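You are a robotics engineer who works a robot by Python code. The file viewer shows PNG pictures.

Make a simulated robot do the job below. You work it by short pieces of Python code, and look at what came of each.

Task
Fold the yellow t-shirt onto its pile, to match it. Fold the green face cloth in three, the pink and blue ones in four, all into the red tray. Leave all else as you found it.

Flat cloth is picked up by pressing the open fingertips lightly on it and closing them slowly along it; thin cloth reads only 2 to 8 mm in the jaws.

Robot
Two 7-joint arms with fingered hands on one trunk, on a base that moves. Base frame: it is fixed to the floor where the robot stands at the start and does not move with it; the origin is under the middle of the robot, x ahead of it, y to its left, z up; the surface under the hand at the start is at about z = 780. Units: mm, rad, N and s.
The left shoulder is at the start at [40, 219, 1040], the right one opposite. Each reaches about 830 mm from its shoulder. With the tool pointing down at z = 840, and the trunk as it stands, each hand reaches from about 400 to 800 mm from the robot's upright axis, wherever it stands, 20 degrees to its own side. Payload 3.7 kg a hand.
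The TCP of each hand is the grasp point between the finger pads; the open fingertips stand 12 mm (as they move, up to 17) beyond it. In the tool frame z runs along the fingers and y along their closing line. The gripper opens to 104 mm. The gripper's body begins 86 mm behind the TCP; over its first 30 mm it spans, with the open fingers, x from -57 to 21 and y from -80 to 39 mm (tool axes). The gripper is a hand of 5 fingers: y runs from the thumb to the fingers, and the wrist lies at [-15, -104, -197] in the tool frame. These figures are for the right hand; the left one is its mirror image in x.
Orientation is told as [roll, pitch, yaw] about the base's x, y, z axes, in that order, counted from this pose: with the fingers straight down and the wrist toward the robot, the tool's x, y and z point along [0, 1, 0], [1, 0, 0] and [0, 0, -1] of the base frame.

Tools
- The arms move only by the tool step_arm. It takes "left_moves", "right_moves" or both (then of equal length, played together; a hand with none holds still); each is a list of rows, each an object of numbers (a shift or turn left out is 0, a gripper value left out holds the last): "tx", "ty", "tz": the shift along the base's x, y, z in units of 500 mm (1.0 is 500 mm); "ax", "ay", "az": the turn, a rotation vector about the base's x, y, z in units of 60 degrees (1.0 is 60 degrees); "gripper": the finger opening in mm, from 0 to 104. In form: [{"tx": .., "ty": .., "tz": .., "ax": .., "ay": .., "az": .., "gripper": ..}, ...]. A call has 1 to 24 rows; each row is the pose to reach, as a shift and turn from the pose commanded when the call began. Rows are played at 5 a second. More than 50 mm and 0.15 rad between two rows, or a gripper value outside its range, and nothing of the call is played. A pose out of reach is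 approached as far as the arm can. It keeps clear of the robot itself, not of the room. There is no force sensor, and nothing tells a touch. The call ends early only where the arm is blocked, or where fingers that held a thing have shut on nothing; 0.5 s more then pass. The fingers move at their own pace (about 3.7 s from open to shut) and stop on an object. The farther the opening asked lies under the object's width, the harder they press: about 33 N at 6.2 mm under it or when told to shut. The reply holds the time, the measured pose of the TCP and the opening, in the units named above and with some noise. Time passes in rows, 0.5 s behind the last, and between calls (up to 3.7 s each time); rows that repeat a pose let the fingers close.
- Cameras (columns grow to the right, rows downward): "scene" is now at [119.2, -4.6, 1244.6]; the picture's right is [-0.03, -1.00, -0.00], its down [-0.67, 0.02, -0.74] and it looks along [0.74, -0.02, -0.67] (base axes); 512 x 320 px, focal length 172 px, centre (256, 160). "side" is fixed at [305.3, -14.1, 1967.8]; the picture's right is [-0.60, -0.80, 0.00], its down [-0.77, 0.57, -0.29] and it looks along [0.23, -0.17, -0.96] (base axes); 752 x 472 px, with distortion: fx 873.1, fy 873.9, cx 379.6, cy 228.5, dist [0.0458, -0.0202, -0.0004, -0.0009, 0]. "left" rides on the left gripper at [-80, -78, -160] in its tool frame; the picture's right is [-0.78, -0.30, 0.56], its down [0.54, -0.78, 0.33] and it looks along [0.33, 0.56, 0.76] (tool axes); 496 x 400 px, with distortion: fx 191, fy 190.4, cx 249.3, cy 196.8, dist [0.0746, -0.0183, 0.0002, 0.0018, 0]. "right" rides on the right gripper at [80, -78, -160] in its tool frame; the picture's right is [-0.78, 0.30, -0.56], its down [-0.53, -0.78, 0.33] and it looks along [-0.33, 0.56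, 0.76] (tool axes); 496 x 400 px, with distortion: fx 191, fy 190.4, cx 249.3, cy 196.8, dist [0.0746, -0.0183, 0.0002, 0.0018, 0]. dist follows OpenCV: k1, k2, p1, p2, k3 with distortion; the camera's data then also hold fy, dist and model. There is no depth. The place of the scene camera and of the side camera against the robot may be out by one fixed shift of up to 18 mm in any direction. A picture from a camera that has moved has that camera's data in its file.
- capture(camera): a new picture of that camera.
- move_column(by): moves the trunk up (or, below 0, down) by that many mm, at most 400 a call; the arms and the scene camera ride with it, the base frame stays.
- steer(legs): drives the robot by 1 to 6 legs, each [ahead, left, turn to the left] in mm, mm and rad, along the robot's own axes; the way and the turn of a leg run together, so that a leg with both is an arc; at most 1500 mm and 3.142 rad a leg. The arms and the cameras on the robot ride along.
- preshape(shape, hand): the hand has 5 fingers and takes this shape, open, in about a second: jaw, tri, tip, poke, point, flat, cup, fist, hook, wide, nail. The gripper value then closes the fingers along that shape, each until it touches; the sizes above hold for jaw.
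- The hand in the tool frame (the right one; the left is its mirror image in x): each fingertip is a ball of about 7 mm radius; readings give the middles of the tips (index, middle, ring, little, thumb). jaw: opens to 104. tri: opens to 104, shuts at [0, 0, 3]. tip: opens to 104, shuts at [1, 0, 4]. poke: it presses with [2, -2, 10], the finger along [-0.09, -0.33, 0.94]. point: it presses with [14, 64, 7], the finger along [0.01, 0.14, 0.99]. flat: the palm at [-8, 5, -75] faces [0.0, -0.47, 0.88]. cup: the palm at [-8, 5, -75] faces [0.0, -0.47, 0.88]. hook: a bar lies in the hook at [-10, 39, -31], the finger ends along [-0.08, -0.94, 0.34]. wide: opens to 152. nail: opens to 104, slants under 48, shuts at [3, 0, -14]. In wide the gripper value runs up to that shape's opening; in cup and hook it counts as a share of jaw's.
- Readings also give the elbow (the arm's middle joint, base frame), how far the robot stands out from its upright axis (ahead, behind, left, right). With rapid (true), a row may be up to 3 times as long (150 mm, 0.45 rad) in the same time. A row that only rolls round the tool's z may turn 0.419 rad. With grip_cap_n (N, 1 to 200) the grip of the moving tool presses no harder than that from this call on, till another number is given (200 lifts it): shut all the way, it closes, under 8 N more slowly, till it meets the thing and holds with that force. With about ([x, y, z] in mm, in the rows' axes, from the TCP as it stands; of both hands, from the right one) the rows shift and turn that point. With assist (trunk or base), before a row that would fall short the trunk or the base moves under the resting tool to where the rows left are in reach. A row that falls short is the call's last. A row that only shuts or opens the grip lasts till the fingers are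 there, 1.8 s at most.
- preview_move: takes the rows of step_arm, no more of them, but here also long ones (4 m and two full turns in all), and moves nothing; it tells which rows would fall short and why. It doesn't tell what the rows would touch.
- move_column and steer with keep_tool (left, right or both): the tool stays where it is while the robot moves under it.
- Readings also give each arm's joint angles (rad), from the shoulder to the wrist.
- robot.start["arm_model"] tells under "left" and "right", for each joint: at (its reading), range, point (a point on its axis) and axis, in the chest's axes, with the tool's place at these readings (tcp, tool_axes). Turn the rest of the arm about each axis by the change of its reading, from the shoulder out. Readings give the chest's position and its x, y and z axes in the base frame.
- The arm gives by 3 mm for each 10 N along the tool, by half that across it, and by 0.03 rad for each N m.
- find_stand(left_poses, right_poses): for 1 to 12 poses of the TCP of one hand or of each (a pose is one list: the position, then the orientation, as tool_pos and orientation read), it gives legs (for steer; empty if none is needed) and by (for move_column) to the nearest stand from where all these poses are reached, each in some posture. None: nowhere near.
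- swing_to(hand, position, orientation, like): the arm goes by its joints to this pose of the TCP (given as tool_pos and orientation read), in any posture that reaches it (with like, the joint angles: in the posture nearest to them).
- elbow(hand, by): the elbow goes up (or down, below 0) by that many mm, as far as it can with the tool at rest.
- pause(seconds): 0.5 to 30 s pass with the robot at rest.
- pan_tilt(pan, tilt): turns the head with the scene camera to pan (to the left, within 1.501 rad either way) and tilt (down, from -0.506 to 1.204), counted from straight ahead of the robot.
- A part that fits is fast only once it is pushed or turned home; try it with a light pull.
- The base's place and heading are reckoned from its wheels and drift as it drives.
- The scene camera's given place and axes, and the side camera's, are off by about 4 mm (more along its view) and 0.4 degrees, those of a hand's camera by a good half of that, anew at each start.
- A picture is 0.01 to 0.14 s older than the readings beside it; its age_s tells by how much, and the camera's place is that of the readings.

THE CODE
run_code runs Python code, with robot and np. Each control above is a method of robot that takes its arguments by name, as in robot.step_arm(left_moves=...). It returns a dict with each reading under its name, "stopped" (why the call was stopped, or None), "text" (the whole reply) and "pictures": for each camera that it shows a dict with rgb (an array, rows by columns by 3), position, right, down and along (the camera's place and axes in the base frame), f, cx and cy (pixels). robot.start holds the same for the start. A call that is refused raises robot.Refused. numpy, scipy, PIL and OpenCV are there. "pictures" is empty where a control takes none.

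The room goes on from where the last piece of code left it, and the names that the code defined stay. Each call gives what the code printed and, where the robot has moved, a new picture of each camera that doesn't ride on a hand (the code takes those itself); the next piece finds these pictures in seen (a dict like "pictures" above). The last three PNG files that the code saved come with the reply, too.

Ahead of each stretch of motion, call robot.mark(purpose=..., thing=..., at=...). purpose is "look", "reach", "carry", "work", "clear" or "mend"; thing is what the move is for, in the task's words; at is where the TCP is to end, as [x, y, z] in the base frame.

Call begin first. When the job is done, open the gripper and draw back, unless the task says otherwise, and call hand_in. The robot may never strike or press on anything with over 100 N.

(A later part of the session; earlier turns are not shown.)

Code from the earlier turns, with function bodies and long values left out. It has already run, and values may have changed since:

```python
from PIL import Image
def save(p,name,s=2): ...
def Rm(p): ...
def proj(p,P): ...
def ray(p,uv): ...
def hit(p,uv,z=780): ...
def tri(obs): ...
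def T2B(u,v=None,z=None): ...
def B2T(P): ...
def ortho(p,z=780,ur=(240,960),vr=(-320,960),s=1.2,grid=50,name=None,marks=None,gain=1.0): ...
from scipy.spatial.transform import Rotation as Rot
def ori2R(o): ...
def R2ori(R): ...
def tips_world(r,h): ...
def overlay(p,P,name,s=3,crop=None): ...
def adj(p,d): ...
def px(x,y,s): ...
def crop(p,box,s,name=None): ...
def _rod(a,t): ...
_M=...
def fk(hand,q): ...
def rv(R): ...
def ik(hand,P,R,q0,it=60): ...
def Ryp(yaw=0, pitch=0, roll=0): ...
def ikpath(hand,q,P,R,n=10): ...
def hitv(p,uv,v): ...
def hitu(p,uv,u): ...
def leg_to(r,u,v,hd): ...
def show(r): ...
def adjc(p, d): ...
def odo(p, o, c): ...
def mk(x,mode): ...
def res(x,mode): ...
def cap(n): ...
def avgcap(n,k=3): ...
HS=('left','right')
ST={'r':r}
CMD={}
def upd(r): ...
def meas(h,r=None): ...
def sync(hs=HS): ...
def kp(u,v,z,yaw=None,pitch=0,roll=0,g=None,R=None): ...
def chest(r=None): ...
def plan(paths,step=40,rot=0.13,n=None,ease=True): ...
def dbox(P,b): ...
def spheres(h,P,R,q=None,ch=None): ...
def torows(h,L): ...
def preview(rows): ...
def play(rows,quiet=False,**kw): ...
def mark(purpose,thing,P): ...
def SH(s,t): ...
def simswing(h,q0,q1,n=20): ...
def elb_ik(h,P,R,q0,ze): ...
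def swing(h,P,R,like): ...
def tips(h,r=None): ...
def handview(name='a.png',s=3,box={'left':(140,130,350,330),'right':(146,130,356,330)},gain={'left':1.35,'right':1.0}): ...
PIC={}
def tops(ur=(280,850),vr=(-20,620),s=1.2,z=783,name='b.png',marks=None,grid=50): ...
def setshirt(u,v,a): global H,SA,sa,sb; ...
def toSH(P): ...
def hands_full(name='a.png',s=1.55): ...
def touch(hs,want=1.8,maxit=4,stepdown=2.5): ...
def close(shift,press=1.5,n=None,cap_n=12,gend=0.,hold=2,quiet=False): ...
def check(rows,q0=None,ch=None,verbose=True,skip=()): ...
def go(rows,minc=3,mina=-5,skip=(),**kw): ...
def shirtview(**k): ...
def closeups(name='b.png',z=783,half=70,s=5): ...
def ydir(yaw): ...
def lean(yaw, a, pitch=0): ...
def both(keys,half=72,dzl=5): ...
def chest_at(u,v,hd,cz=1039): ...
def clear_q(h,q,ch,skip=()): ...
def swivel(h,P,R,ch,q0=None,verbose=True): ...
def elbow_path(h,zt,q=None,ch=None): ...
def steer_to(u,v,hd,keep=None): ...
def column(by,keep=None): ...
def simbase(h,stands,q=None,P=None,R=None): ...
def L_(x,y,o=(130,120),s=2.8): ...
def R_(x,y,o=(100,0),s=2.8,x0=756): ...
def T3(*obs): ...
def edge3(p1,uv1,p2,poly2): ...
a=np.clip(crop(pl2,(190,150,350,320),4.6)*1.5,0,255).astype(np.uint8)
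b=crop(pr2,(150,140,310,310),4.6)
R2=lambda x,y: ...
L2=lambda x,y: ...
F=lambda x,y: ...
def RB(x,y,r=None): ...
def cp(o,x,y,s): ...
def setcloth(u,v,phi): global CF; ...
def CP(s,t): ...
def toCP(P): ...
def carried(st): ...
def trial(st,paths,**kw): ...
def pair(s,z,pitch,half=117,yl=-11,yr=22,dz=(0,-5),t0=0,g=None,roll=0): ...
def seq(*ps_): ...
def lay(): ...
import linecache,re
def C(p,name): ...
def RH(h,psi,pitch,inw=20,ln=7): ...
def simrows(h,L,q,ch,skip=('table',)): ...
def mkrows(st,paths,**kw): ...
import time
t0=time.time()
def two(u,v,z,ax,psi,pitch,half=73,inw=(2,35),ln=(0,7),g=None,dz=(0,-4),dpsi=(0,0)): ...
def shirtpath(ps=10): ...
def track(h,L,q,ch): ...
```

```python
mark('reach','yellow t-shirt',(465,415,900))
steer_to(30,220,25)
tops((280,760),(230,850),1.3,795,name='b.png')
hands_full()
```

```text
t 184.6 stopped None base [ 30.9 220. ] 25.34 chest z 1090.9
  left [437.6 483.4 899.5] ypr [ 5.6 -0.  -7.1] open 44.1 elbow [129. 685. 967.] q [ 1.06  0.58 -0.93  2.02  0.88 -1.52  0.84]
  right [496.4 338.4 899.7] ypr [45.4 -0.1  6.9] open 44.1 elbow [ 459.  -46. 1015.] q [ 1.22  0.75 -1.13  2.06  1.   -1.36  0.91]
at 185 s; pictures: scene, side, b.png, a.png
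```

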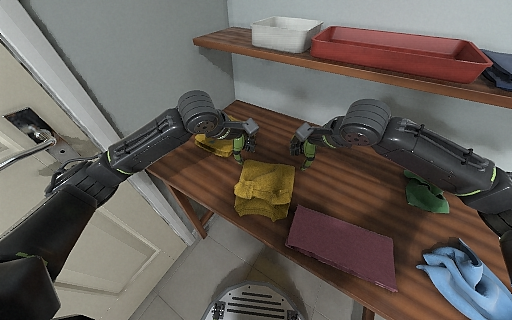

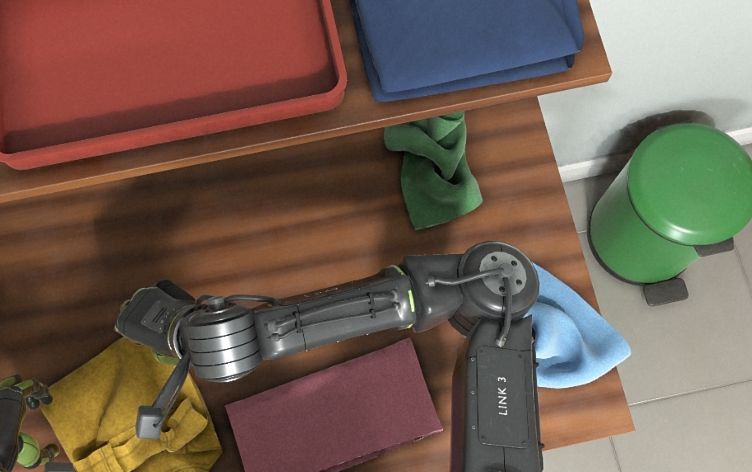

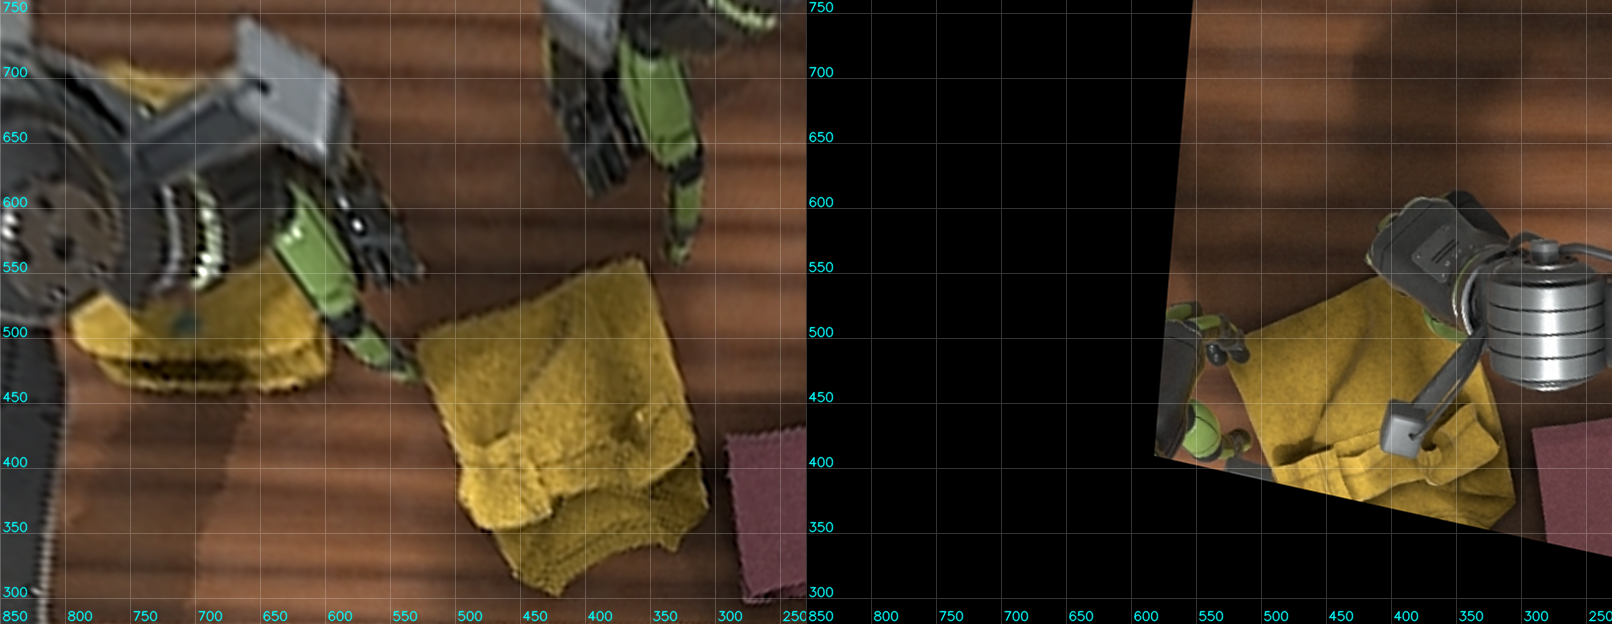

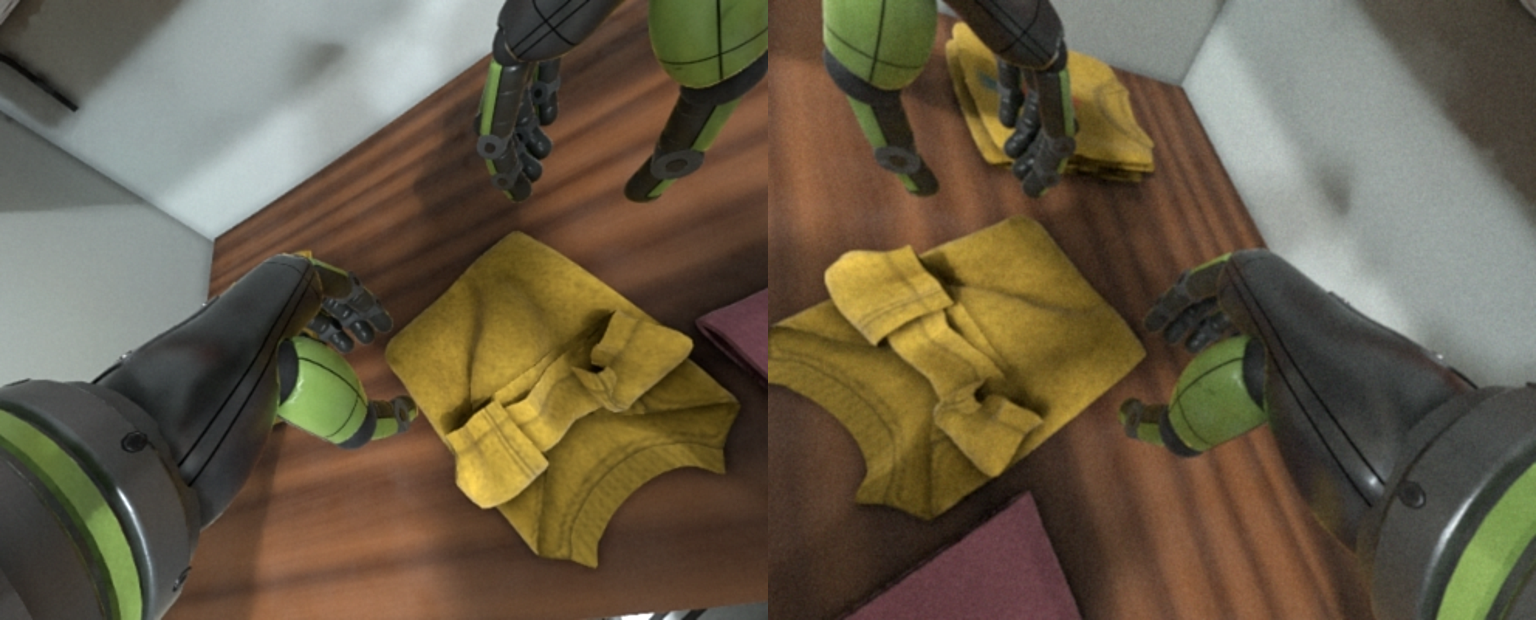

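```python
pl,pr=PIC['left'],PIC['right']
print('FR',T3((pl,px(519,231,1.55)),(pr,px(1144-768.8,355,1.55))))
print('FL',T3((pl,px(388,348,1.55)),(pr,px(1020-768.8,216,1.55))))
print('hem top L',T3((pl,px(490,401,1.55)),(pr,px(910-768.8,246,1.55))), 'hemR',T3((pl,px(613,311,1.55)),(pr,px(1043-768.8,420,1.55))))
print('collar',T3((pl,px(725,472,1.55)),(pr,px(857-768.8,503,1.55))))
from PIL import Image
a=ortho(pl,790,(280,620),(280,580),2.6,gain=1.3); b=ortho(pr,790,(280,620),(280,580),2.6)
print(type(a))
im=Image.new('RGB',(a.width*2,a.height)); im.paste(a,(0,0)); im.paste(b,(a.width,0)); im.save('b.png')
```

```text
Traceback (most recent call last):
  File "code101", line 2, in <module>
    print('FR',T3((pl,px(519,231,1.55)),(pr,px(1144-768.8,355,1.55))))
               ~~^^^^^^^^^^^^^^^^^^^^^^^^^^^^^^^^^^^^^^^^^^^^^^^^^^^^
  File "code73", line 5, in T3
    X,e=tri(list(obs)); return B2T(X).round(1),e
        ~~~^^^^^^^^^^^
  File "code2", line 34, in tri
    d=ray(p,uv)[0]; M=np.eye(3)-np.outer(d,d); A+=M; b+=M@p['position']; L.append((M,p['position']))
      ~~~^^^^^^
  File "code2", line 23, in ray
    n=cv2.undistortPointsIter(uv,K(p),np.array(p['dist']),None,None,(cv2.TERM_CRITERIA_COUNT|cv2.TERM_CRITERIA_EPS,100,1e-8)).reshape(-1,2)
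                                 ~^^^
TypeError: 'dict' object is not callable
at 185 s; pictures: none, as the robot has not moved
```

```python
import ast
def restore():
    last={}
    for k in sorted([k for k in linecache.cache if re.fullmatch(r'code\d+',k)],key=lambda s:int(s[4:])):
        src=''.join(linecache.getlines(k))
        try: tr_=ast.parse(src)
        except Exception: continue
        for nd in tr_.body:
            if isinstance(nd,ast.FunctionDef): last[nd.name]=ast.get_source_segment(src,nd)
    for nm,s_ in last.items():
        if nm in globals() and not callable(globals()[nm]): print('restored',nm); exec(s_,globals())
    return sorted(last)
print(restore())
pl,pr=PIC['left'],PIC['right']
print('FR',T3((pl,px(519,231,1.55)),(pr,px(1144-768.8,355,1.55))))
print('FL',T3((pl,px(388,348,1.55)),(pr,px(1020-768.8,216,1.55))))
print('hem top L',T3((pl,px(490,401,1.55)),(pr,px(910-768.8,246,1.55))), 'hemR',T3((pl,px(613,311,1.55)),(pr,px(1043-768.8,420,1.55))))
print('collar',T3((pl,px(725,472,1.55)),(pr,px(857-768.8,503,1.55))))
```

```text
restored K
['B2T', 'C', 'CP', 'K', 'L_', 'R2ori', 'RB', 'RH', 'R_', 'Rm', 'Ryp', 'SH', 'T2B', 'T3', '_rod', 'adj', 'adjc', 'avgcap', 'both', 'cap', 'carried', 'check', 'chest', 'chest_at', 'clear_q', 'close', 'closeups', 'column', 'cp', 'crop', 'dbox', 'edge3', 'elb_ik', 'elbow_path', 'fk', 'go', 'hands_full', 'handview', 'hit', 'hitu', 'hitv', 'ik', 'ikpath', 'kp', 'lay', 'lean', 'leg_to', 'mark', 'meas', 'mk', 'mkrows', 'odo', 'ori2R', 'ortho', 'overlay', 'pair', 'plan', 'play', 'preview', 'proj', 'px', 'ray', 'res', 'restore', 'rv', 'save', 'seq', 'setcloth', 'setshirt', 'shirtpath', 'shirtview', 'show', 'simbase', 'simrows', 'simswing', 'spheres', 'steer_to', 'swing', 'swivel', 'sync', 'tips', 'tips_world', 'toCP',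 'toSH', 'tops', 'torows', 'touch', 'track', 'tri', 'trial', 'two', 'upd', 'ydir']
FR (array([552.2, 356.6, 802.8]), [2.4, 2.4])
FL (array([470.8, 502.1, 838.8]), [4.6, 4.6])
hem top L (array([394.8, 432. , 905.9]), [1.5, 1.5]) hemR (array([445.7, 335.2, 809. ]), [2.6, 2.6])
collar (array([340.6, 332.8, 783.9]), [1.9, 1.9])
at 185 s; pictures: none, as the robot has not moved
```

```python
ims=[ortho(PIC[n],805,(290,610),(290,570),1.9,gain=g_) for n,g_ in (('left',1.3),('right',1.1),('scene',1.25))]
Image.fromarray(np.hstack(ims)).save('b.png')
crop(PIC['right'],(0,120,270,350),5,'a.png')
crop(PIC['left'],(225,130,496,380),5,'c.png')
print({n:B2T(PIC[n]['position']).round() for n in PIC})
```

```text
{'left': array([ 368.,  416., 1067.]), 'right': array([ 399.,  328., 1065.]), 'scene': array([ 135.,  272., 1271.]), 'side': array([ 284.,  115., 1956.])}
at 185 s; pictures: b.png, a.png, c.png
```

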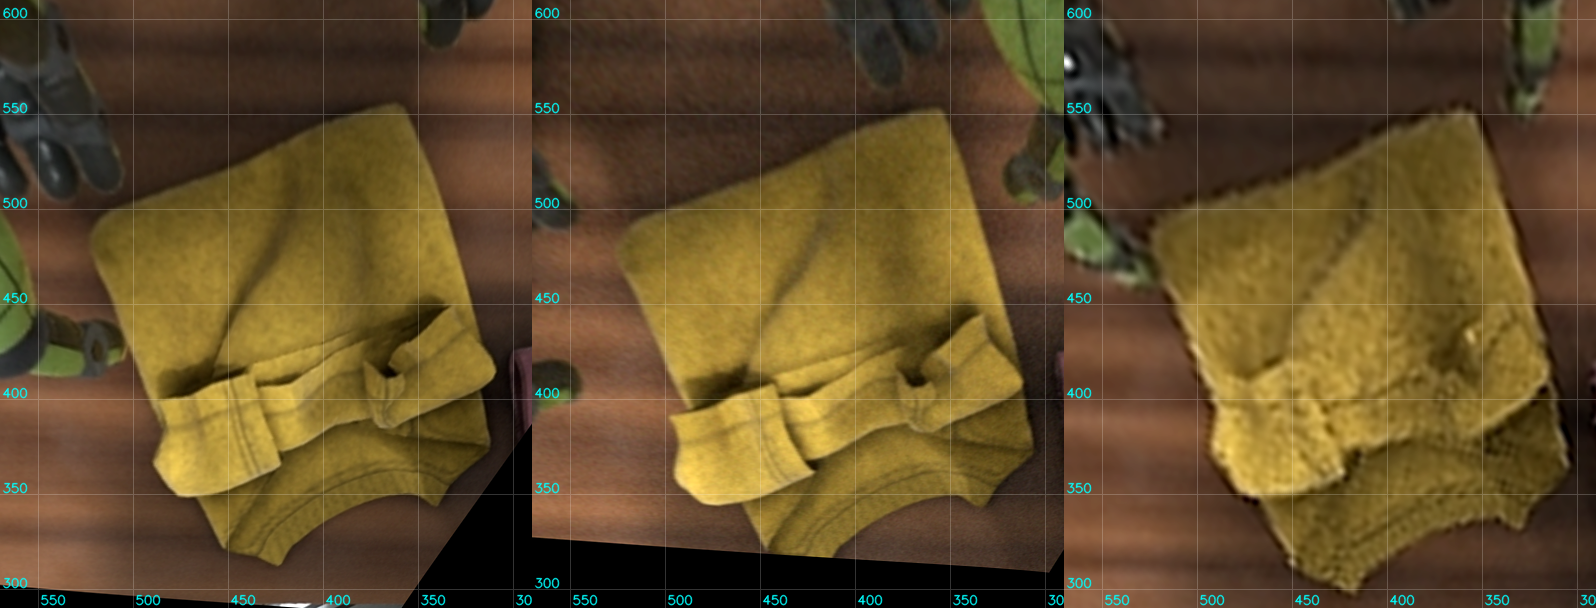

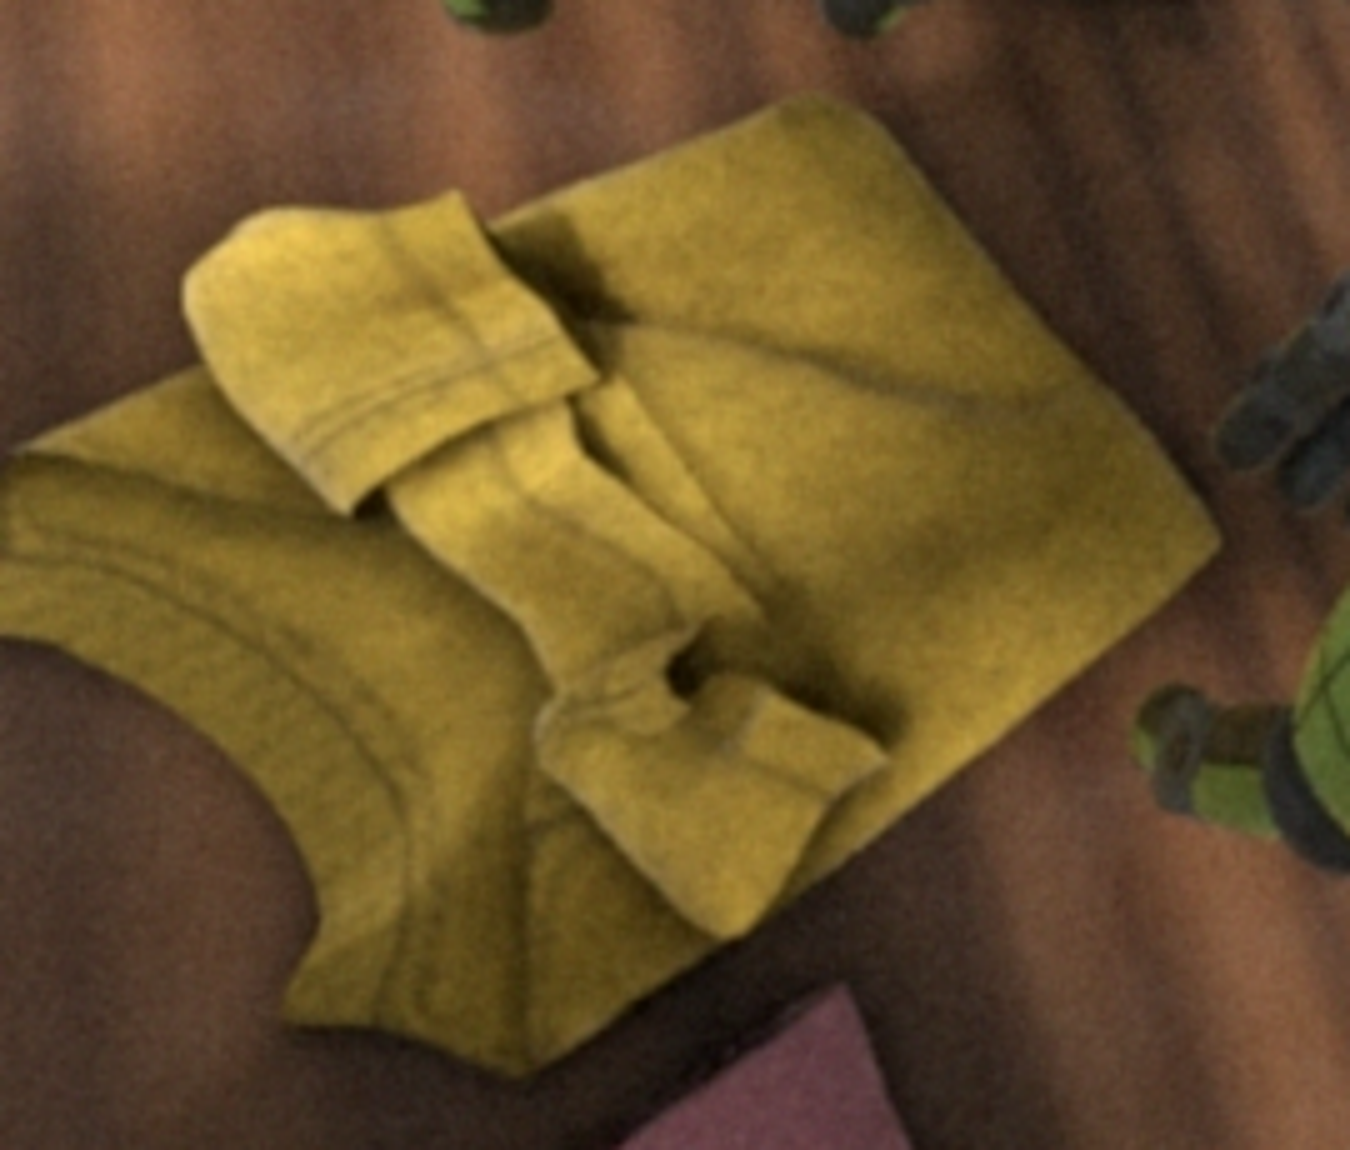

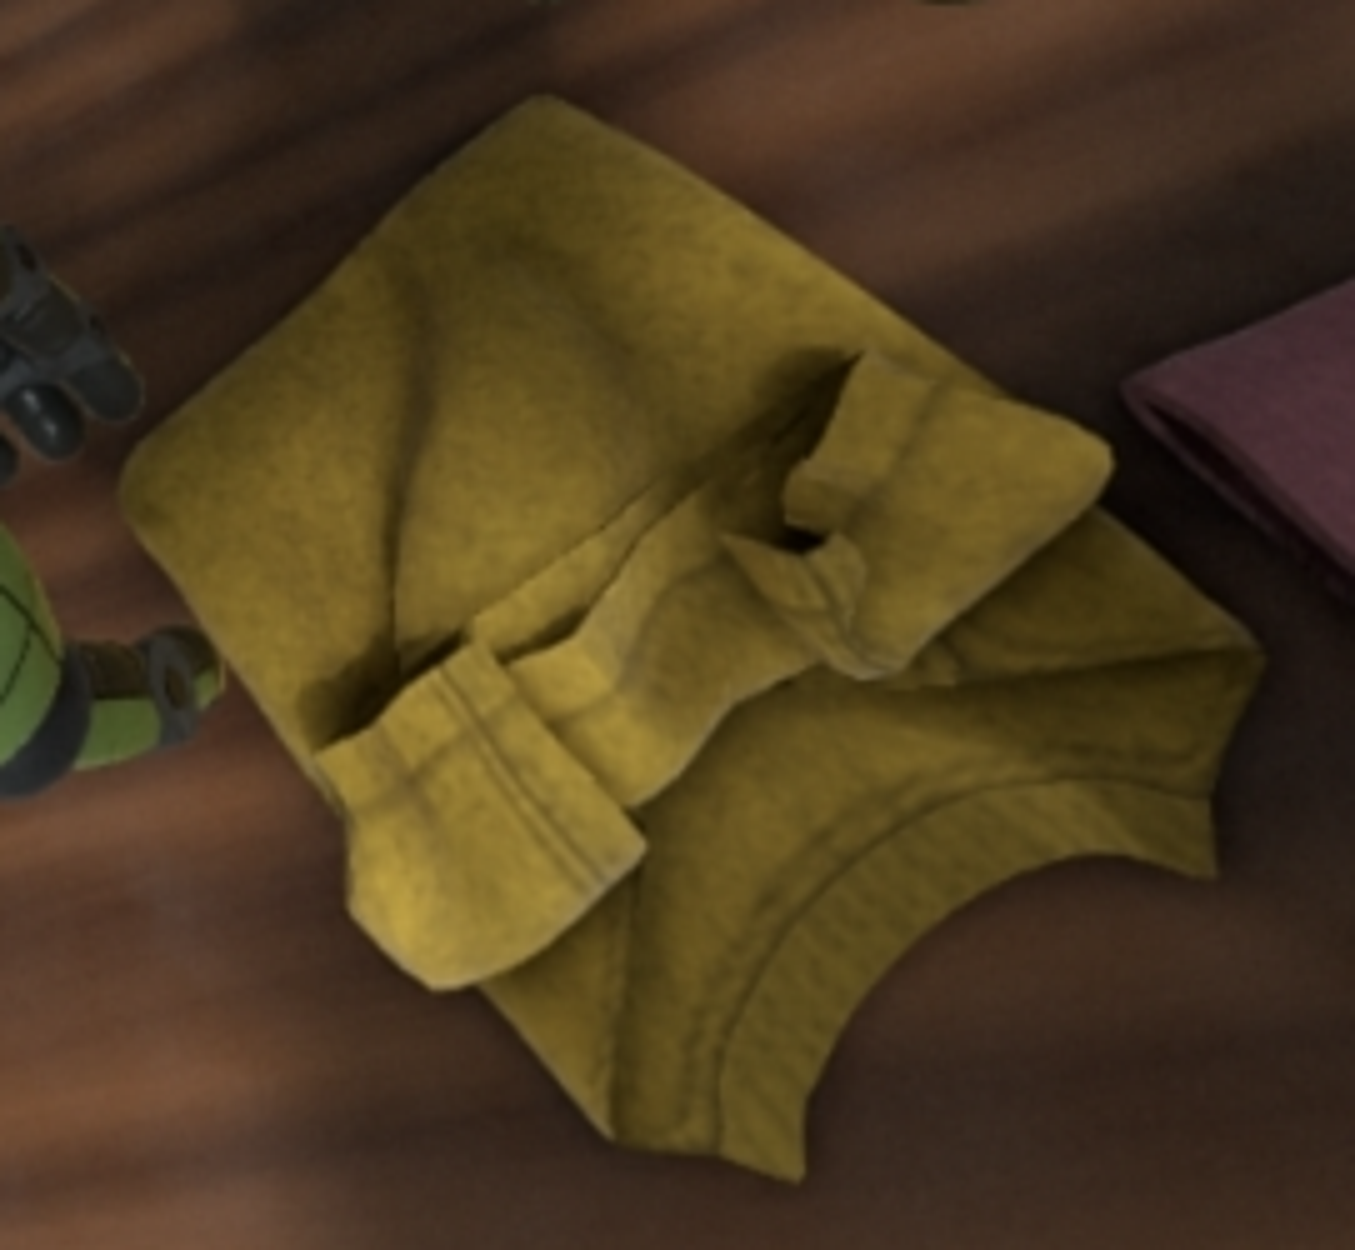

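```python
setcloth(524.5,440,20)
INW=(5,30); LN=(4,7)
def RS(h,psi,pitch): i=0 if h=='left' else 1; return RH(h,psi,pitch,INW[i],LN[i])
def sk(s,z,pitch,g,tl=69,tr=-57):
    return {'left':kp(*CP(s-3,tl),z,R=RS('left',20,pitch),g=g),'right':kp(*CP(s+1,tr),z-5,R=RS('right',20,pitch),g=g+4)}
rows=plan(seq(sk(-10,850,-6,36),sk(-10,803,-9,35)),step=[35,16])
mark('reach','yellow t-shirt',(515,441,801))
r=go(rows,mina=-16)
print({h:B2T(tips_world(ST['r'],h)).round().tolist() for h in HS})
closeups(z=795); handview()
```

```text
left 6 rows; ik err 0.0 margin 0.5 j 6 q [ 1.02  0.42 -1.05  1.63  0.76 -1.45  0.84] elbow [160. 650. 943.] {}
right 6 rows; ik err 0.2 margin 0.62 j 4 q [ 1.12  0.58 -1.21  1.62  1.08 -1.15  0.61] elbow [457.   5. 977.] {}
between arms -8 ('cam', 'cam', 5)
t 186.3 stopped None base [ 30.9 220. ] 25.34 chest z 1090.9
  left [488.8 499.8 803.4] ypr [14.9 -8.8 -4.9] open 35.7 elbow [158. 649. 942.] q [ 1.    0.43 -1.03  1.64  0.75 -1.46  0.83]
  right [535.1 383.2 797.6] ypr [50.2 -7.8 11.7] open 40.3 elbow [456.   4. 973.] q [ 1.1   0.57 -1.19  1.62  1.07 -1.16  0.62]
  dev {'left': ([0.1, -0.6, 0.4], [-0.1, -0.2, -0.0]), 'right': ([-0.5, -0.1, -0.4], [0.1, 0.1, -0.1])}
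{'left': [[513.0, 500.0, 797.0], [509.0, 516.0, 794.0], [505.0, 533.0, 797.0], [505.0, 550.0, 807.0], [465.0, 494.0, 804.0]], 'right': [[547.0, 408.0, 790.0], [560.0, 397.0, 788.0], [573.0, 386.0, 788.0], [588.0, 377.0, 797.0], [517.0, 362.0, 798.0]]}
at 186 s; pictures: scene, side, b.png, a.png
```

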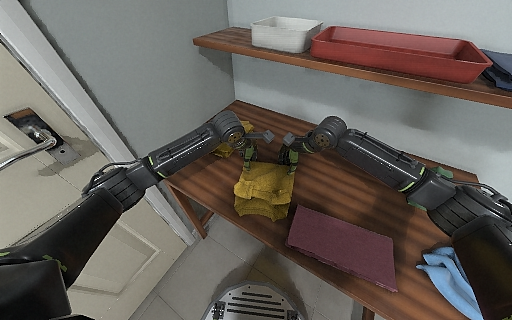

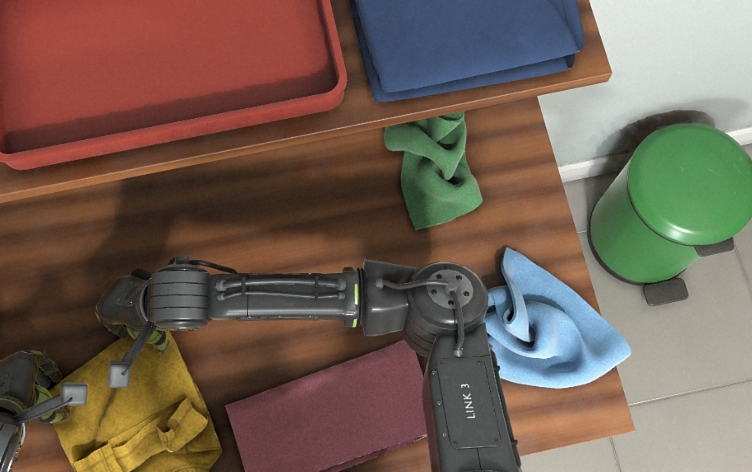

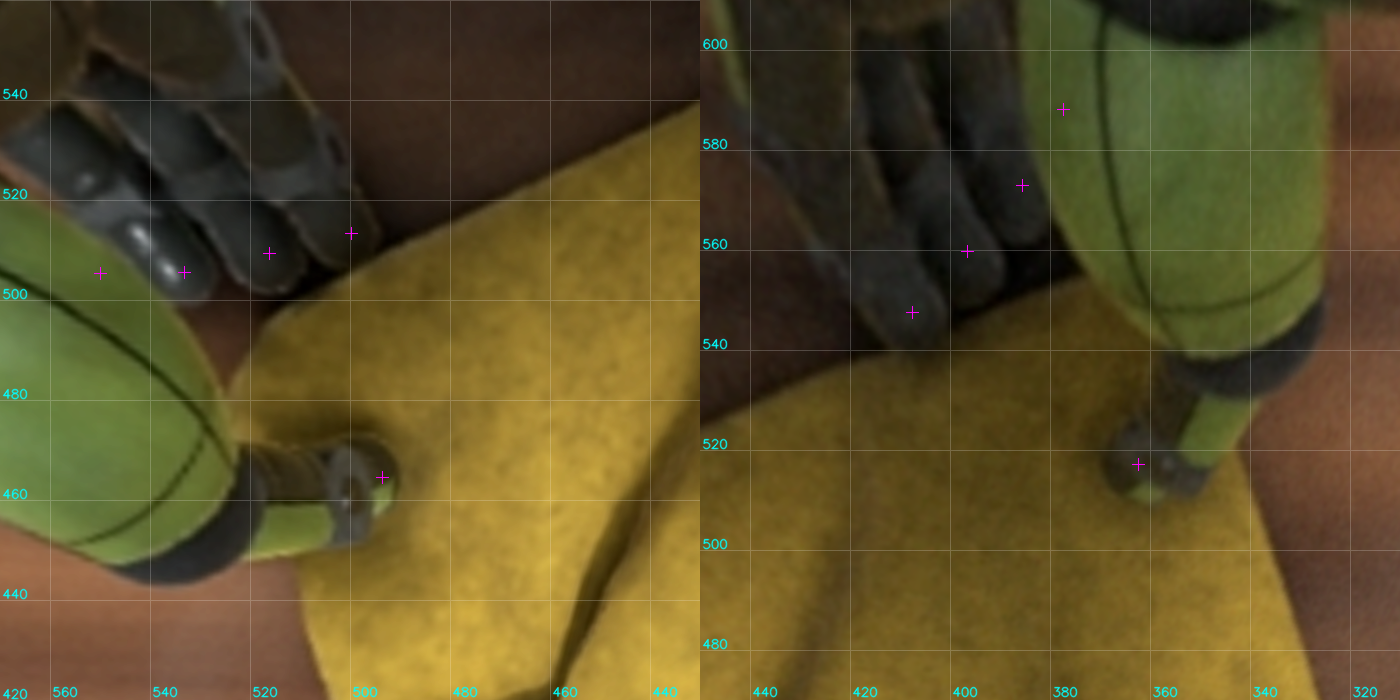

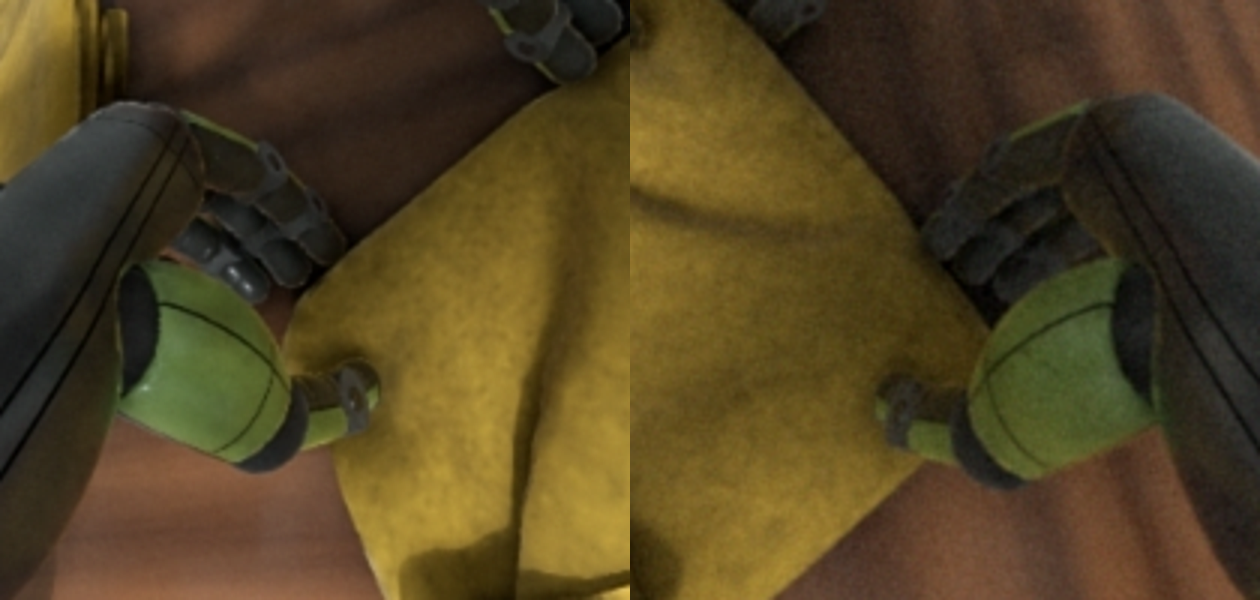

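```python
r=close({'left':-16,'right':-18},press=3.0,cap_n=12)
handview()
```

```text
t 189.2 stopped None base [ 30.9 220. ] 25.34 chest z 1090.9
  left [474.6 495.8 802.8] ypr [14.8 -8.5 -5. ] open 14.4 elbow [149. 653. 938.] q [ 0.98  0.45 -1.03  1.71  0.74 -1.47  0.86]
  right [523.9 369.9 795.1] ypr [50.3 -7.8 11.6] open 12.9 elbow [453. -11. 971.] q [ 1.08  0.62 -1.19  1.7   1.06 -1.16  0.64]
  dev {'left': ([1.4, -0.4, 2.4], [-0.1, -0.5, -0.1]), 'right': ([-0.2, 0.3, 0.5], [0.1, 0.1, -0.1])}
left opening 14.4 [[-5.8, 12.5, 3.9], [10.8, 12.7, 2.5], [28.3, 8.8, -0.5], [41.9, 10.7, -12.0], [-1.9, -8.1, 1.2]]
right opening 12.9 [[6.1, 13.7, 3.4], [-11.1, 12.4, 4.2], [-28.1, 9.4, 1.3], [-42.8, 10.5, -11.7], [2.4, -5.0, 0.2]]
at 189 s; pictures: scene, side, a.png
```

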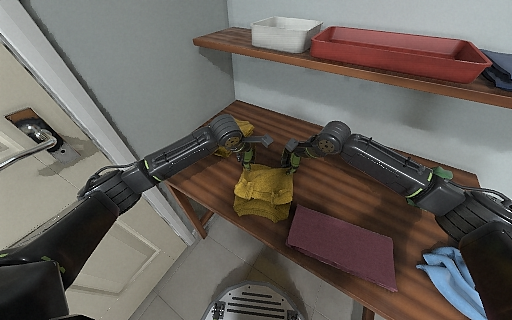

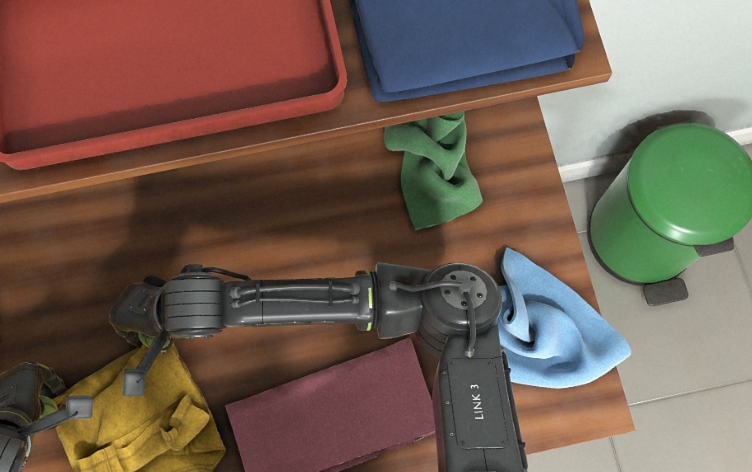

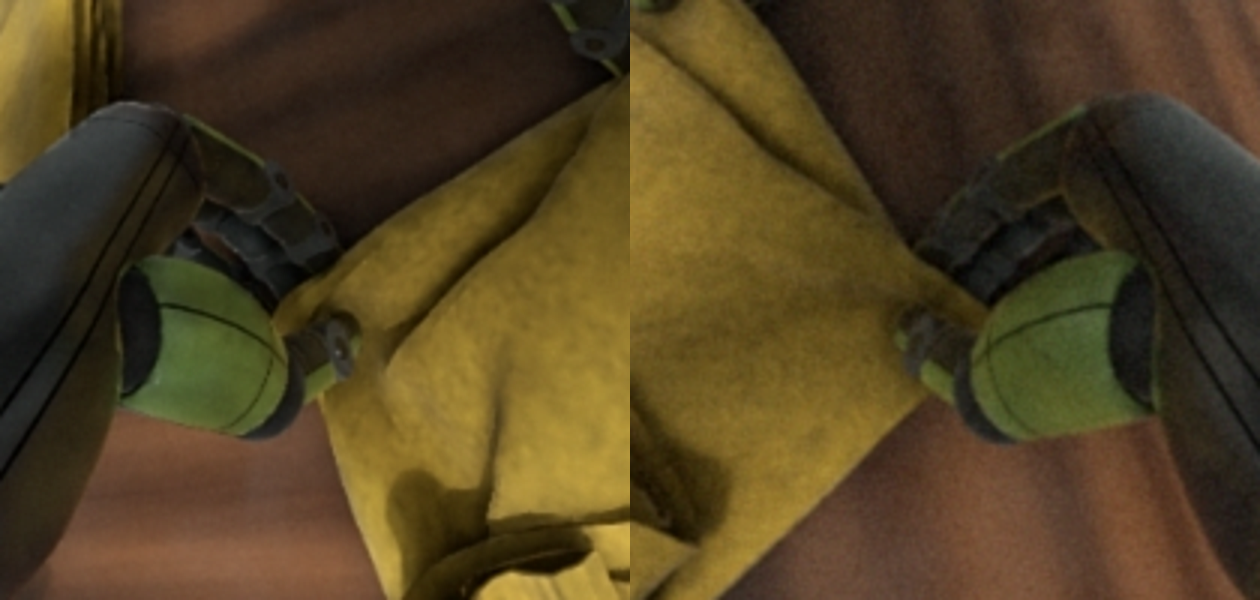

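```python
def sh2(u,v,z,ax,psi,pitch,g=None,half=68):
    a=np.radians(ax); l=np.array([-np.sin(a),np.cos(a)]); c=np.array([u,v])
    return {'left':kp(*(c+half*l),z,R=RS('left',psi,pitch),g=g),'right':kp(*(c-half*l),z-5,R=RS('right',psi,pitch),g=g)}
up=[sh2(492,431,835,21,20,-6),sh2(490,435,920,20,20,10),sh2(530,475,1035,16,18,35)]
on=[sh2(590,630,1035,6,12,58),sh2(668,695,1005,3,11,74),sh2(600,692,930,3,11,66),sh2(530,688,875,3,11,56),sh2(478,686,848,3,11,46)]
rows=plan(seq(*(up+on))); check(rows,skip=('table',)); print(track('left',rows['left'],np.array(ST['r']['left_joint angles']),chest())[::3])
rows=plan(seq(*up),step=[14,25,30])
mark('carry','yellow t-shirt',(530,475,1032))
r=go(rows,mina=-16)
hands_full()
```

```text
left 20 rows; ik err 0.2 margin 0.43 j 4 q [ 0.6   1.   -0.78  1.57  0.28 -0.05  0.82] elbow [-30. 720. 947.] {'shelf': (25, 'knuckles', 12), 'leftwall': (18, 'wrist', 13), 'handle': (12, 'elbow', 9), 'frame': (9, 'wrist', 18)}
right 20 rows; ik err 0.1 margin 0.26 j 2 q [ 0.99 -0.14 -1.43  1.31 -0.37 -1.25  1.16] elbow [373. 210. 924.] {'shelf': (12, 'knuckles', 12), 'white': (36, 'knuckles', 12)}
between arms 2 ('cam', 'cam', 0)
[[150, 661, 947], [143, 684, 980], [123, 700, 989], [74, 716, 975], [153, 668, 962], [99, 673, 918], [0, 705, 922]]
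left 11 rows; ik err 0.1 margin 0.41 j 4 q [ 1.16  0.61 -0.9   2.06  0.42 -1.32  0.9 ] elbow [132. 696. 994.] {'handle': (26, 'elbow', 10)}
right 11 rows; ik err 0.1 margin 0.41 j 4 q [ 1.37  0.59 -1.13  2.06  0.53 -1.33  0.85] elbow [ 476.    8. 1044.] {}
between arms 2 ('cam', 'cam', 2)
t 192.5 stopped None base [ 30.9 220. ] 25.34 chest z 1090.0
  left [ 510.9  540.  1034.9] ypr [11.7 35.1 -0.4] open 7.2 elbow [130. 696. 994.] q [ 1.16  0.62 -0.9   2.07  0.42 -1.32  0.91]
  right [ 548.6  410.2 1029.3] ypr [ 53.4  29.6 -12.3] open 12.2 elbow [ 476.    8. 1046.] q [ 1.38  0.59 -1.14  2.06  0.54 -1.34  0.85]
  dev {'left': ([-0.4, -0.4, -0.1], [0.1, -0.3, -0.1]), 'right': ([-0.1, 0.6, -0.7], [-0.1, 0.1, 0.2])}
at 193 s; pictures: scene, side, a.png
```

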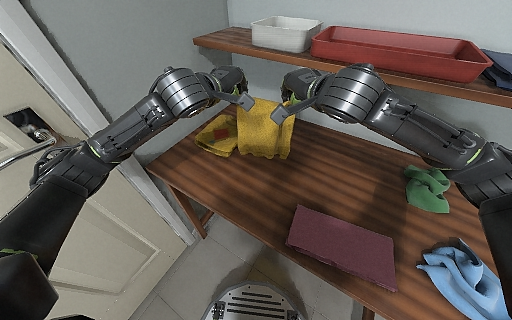

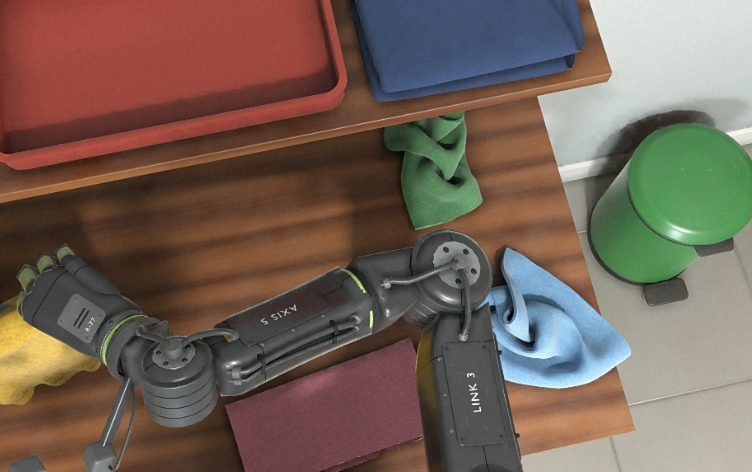

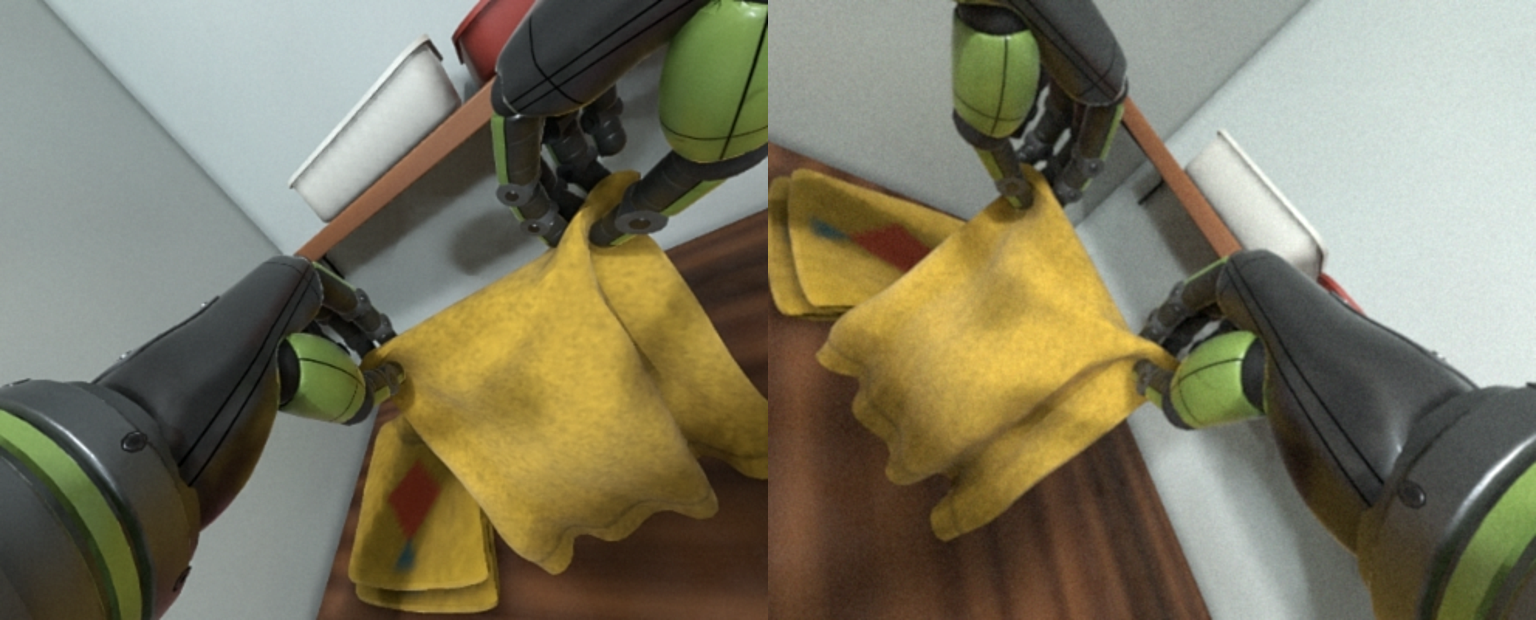

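```python
pl,pr=PIC['left'],PIC['right']; ps=avgcap('scene',3); pd=avgcap('side',2)
print('hem L',T3((pl,px(556,573,1.55)),(pr,px(818-768.8,358,1.55))))
print('hem mid',T3((pl,px(712,516,1.55)),(pr,px(893-768.8,480,1.55))))
crop(ps,(185,85,315,175),10,'a.png'); crop(pd,(0,240,180,420),6,'b.png')
print({h:ST['r'][h+'_fingertips'] for h in HS})
```

```text
hem L (array([473.6, 528.1, 845. ]), [4.7, 4.7])
hem mid (array([500.7, 431.2, 852. ]), [4.2, 4.2])
{'left': [[-5.9, 12.1, 5.0], [12.6, 10.7, 3.8], [27.6, 4.3, 0.1], [43.7, 7.3, -11.7], [-0.7, -8.0, 1.7]], 'right': [[6.8, 13.8, 4.5], [-10.6, 13.5, 3.5], [-28.4, 8.1, 1.6], [-42.8, 10.5, -11.7], [2.1, -6.3, 0.8]]}
at 193 s; pictures: a.png, b.png
```

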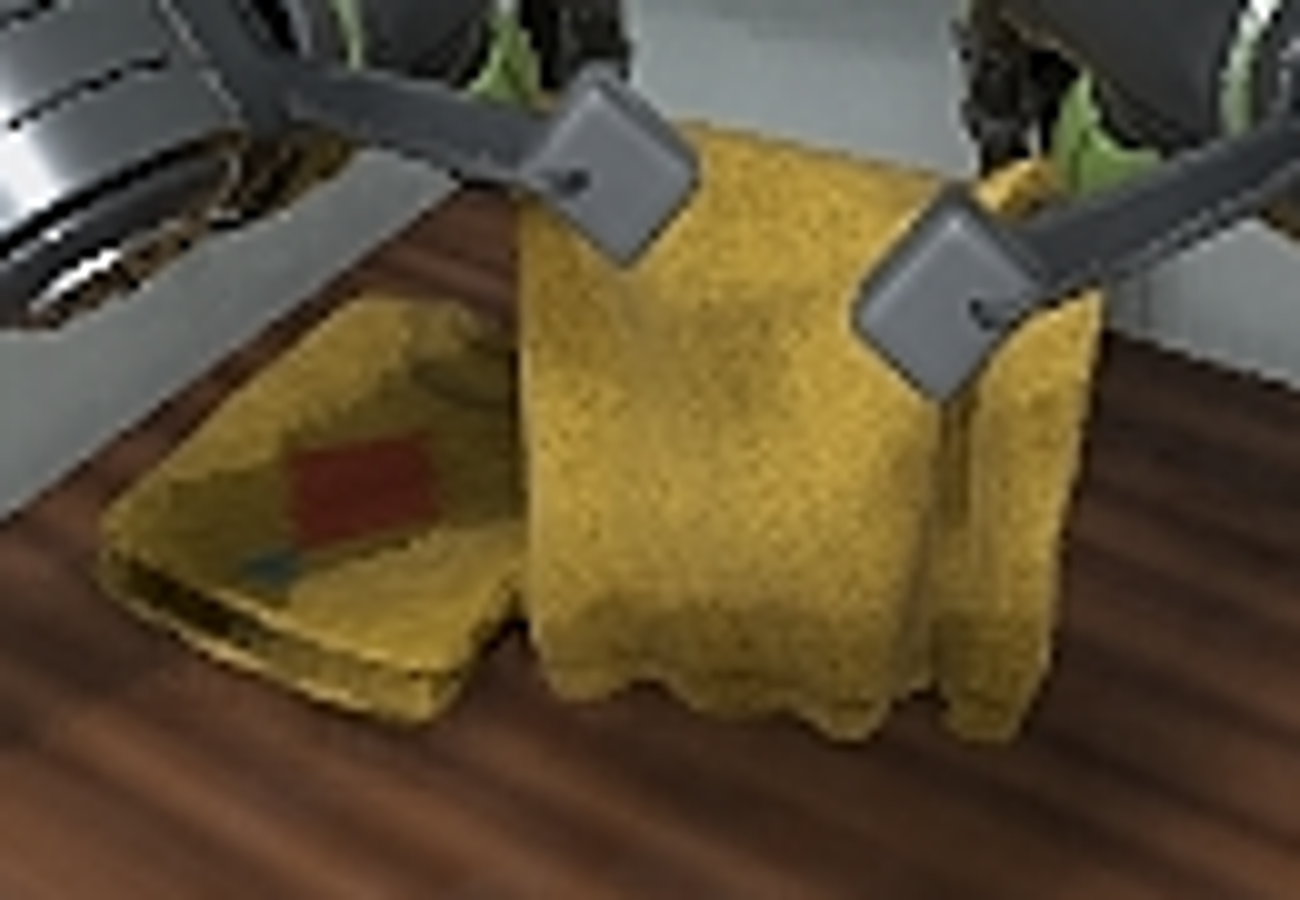

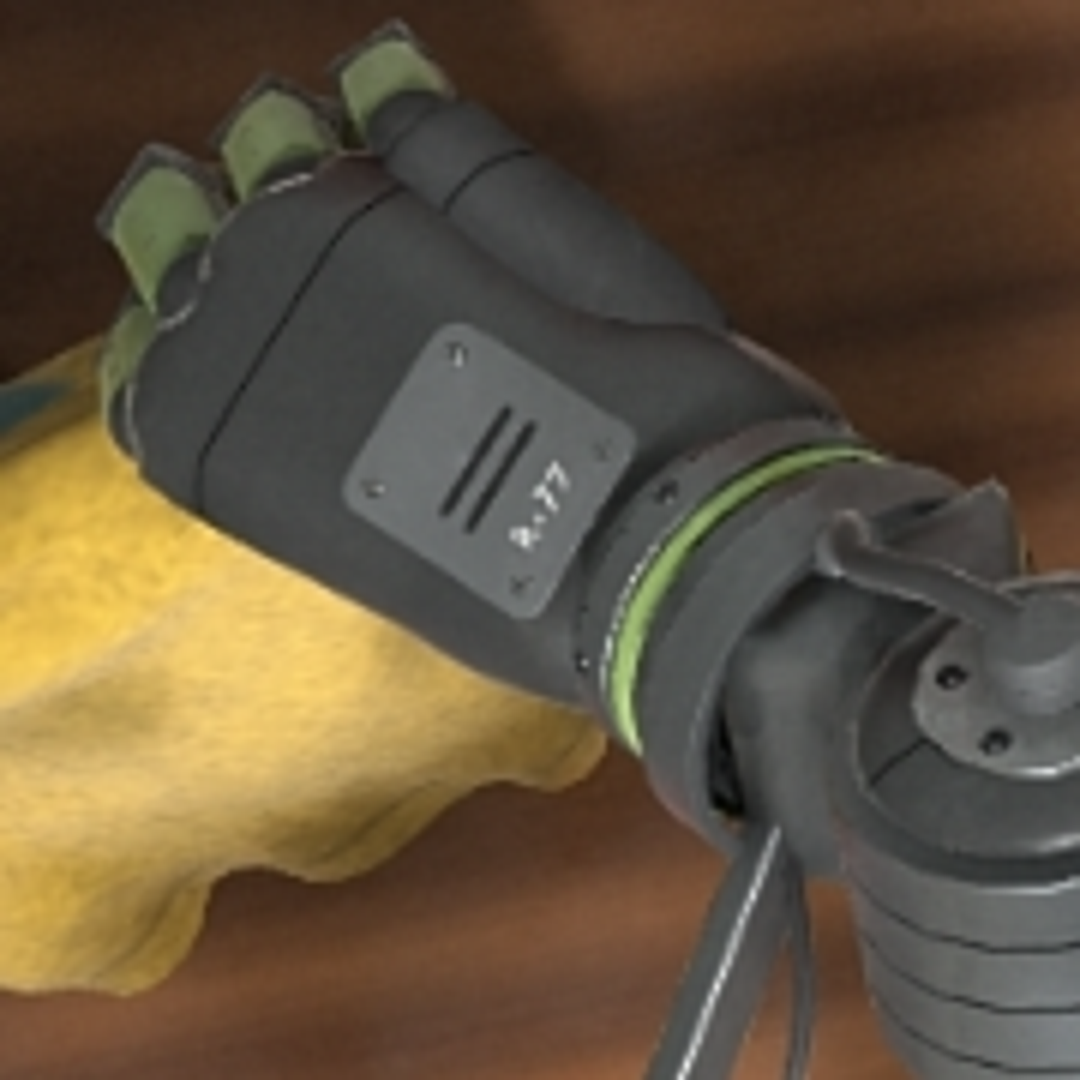

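```python
for u0,pt,ps_ in ((690,76,11),(710,78,11),(730,80,11),(710,78,16)):
    on=[sh2(575,610,1040,8,14,56),sh2(640,685,1020,3,ps_,72),sh2(u0,697,998,3,ps_,pt),sh2(650,695,965,3,ps_,72),sh2(590,692,920,3,ps_,66),sh2(530,688,875,3,ps_,56),sh2(478,686,848,3,ps_+3,46)]
    rows=plan(seq(*on)); print(u0,pt,ps_); check(rows,skip=('table',)); preview(rows)
```

```text
690 76 11
left 15 rows; ik err 0.2 margin 0.4 j 4 q [ 0.54  0.97 -0.7   1.61  0.15 -0.13  0.9 ] elbow [-31. 714. 934.] {'shelf': (29, 'knuckles', 7), 'leftwall': (15, 'wrist', 7), 'handle': (9, 'elbow', 1), 'frame': (11, 'wrist', 12)}
right 15 rows; ik err 0.2 margin 0.24 j 2 q [ 0.99 -0.11 -1.42  1.35 -0.36 -1.2   1.14] elbow [378. 202. 921.] {'shelf': (19, 'knuckles', 6)}
between arms 6 ('cam', 'cam', 0)
PREVIEW: every row is in reach
710 78 11
left 16 rows; ik err 13.1 margin 0.3 j 4 q [ 0.53  0.96 -0.69  1.61  0.18 -0.14  0.86] elbow [-31. 713. 932.] {'shelf': (22, 'knuckles', 7), 'leftwall': (15, 'wrist', 8), 'handle': (9, 'elbow', 1), 'frame': (11, 'wrist', 13)}
right 16 rows; ik err 0.1 margin 0.17 j 2 q [ 0.96 -0.11 -1.38  1.35 -0.39 -1.19  1.11] elbow [374. 201. 915.] {'shelf': (17, 'knuckles', 7)}
between arms 6 ('cam', 'cam', 0)
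PREVIEW: left hand would fall short: row 9 (row 9: joint 4 at its end (1 is at the shoulder); short by 13.0 mm and 0.017 rad; another posture of the arm reaches the last pose; with assist the robot looks for a place from which the rows are in reach)
730 80 11
left 17 rows; ik err 33.7 margin 0.31 j 4 q [ 0.52  0.95 -0.66  1.61  0.28 -0.14  0.75] elbow [-31. 711. 929.] {'shelf': (19, 'knuckles', 7), 'leftwall': (14, 'wrist', 8), 'handle': (9, 'elbow', 1), 'frame': (11, 'wrist', 14)}
right 17 rows; ik err 9.8 margin 0.12 j 2 q [ 0.92 -0.12 -1.33  1.35 -0.42 -1.17  1.07] elbow [366. 200. 905.] {'shelf': (15, 'knuckles', 7), 'white': (37, 'knuckles', 7)}
between arms 6 ('cam', 'cam', 0)
PREVIEW: left hand would fall short: row 9, 10 (row 9: the arm is stretched; short by 30.0 mm and 0.052 rad; another posture of the arm reaches the last pose; with assist the robot looks for a place from which the rows are in reach) | right hand would fall short: row 9 (row 9: the arm is stretched; short by 10.0 mm and 0.017 rad; another posture of the arm reaches the last pose; with assist the robot looks for a place from which the rows are in reach)
710 78 16
left 16 rows; ik err 155.8 margin 0.09 j 4 q [ 1.05  0.37  0.48  0.12 -1.61  0.95  1.2 ] elbow [161. 661. 960.] {'shelf': (22, 'knuckles', 7), 'leftwall': (-29, 'forearm', 15), 'handle': (9, 'elbow', 1), 'frame': (-45, 'forearm', 15)}
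right 16 rows; ik err 0.2 margin 0.24 j 2 q [ 0.95 -0.06 -1.36  1.39 -0.37 -1.1   1.07] elbow [381. 186. 911.] {'shelf': (17, 'knuckles', 6)}
between arms 6 ('cam', 'cam', 0)
PREVIEW: every row is in reach
at 193 s; pictures: scene, side
```

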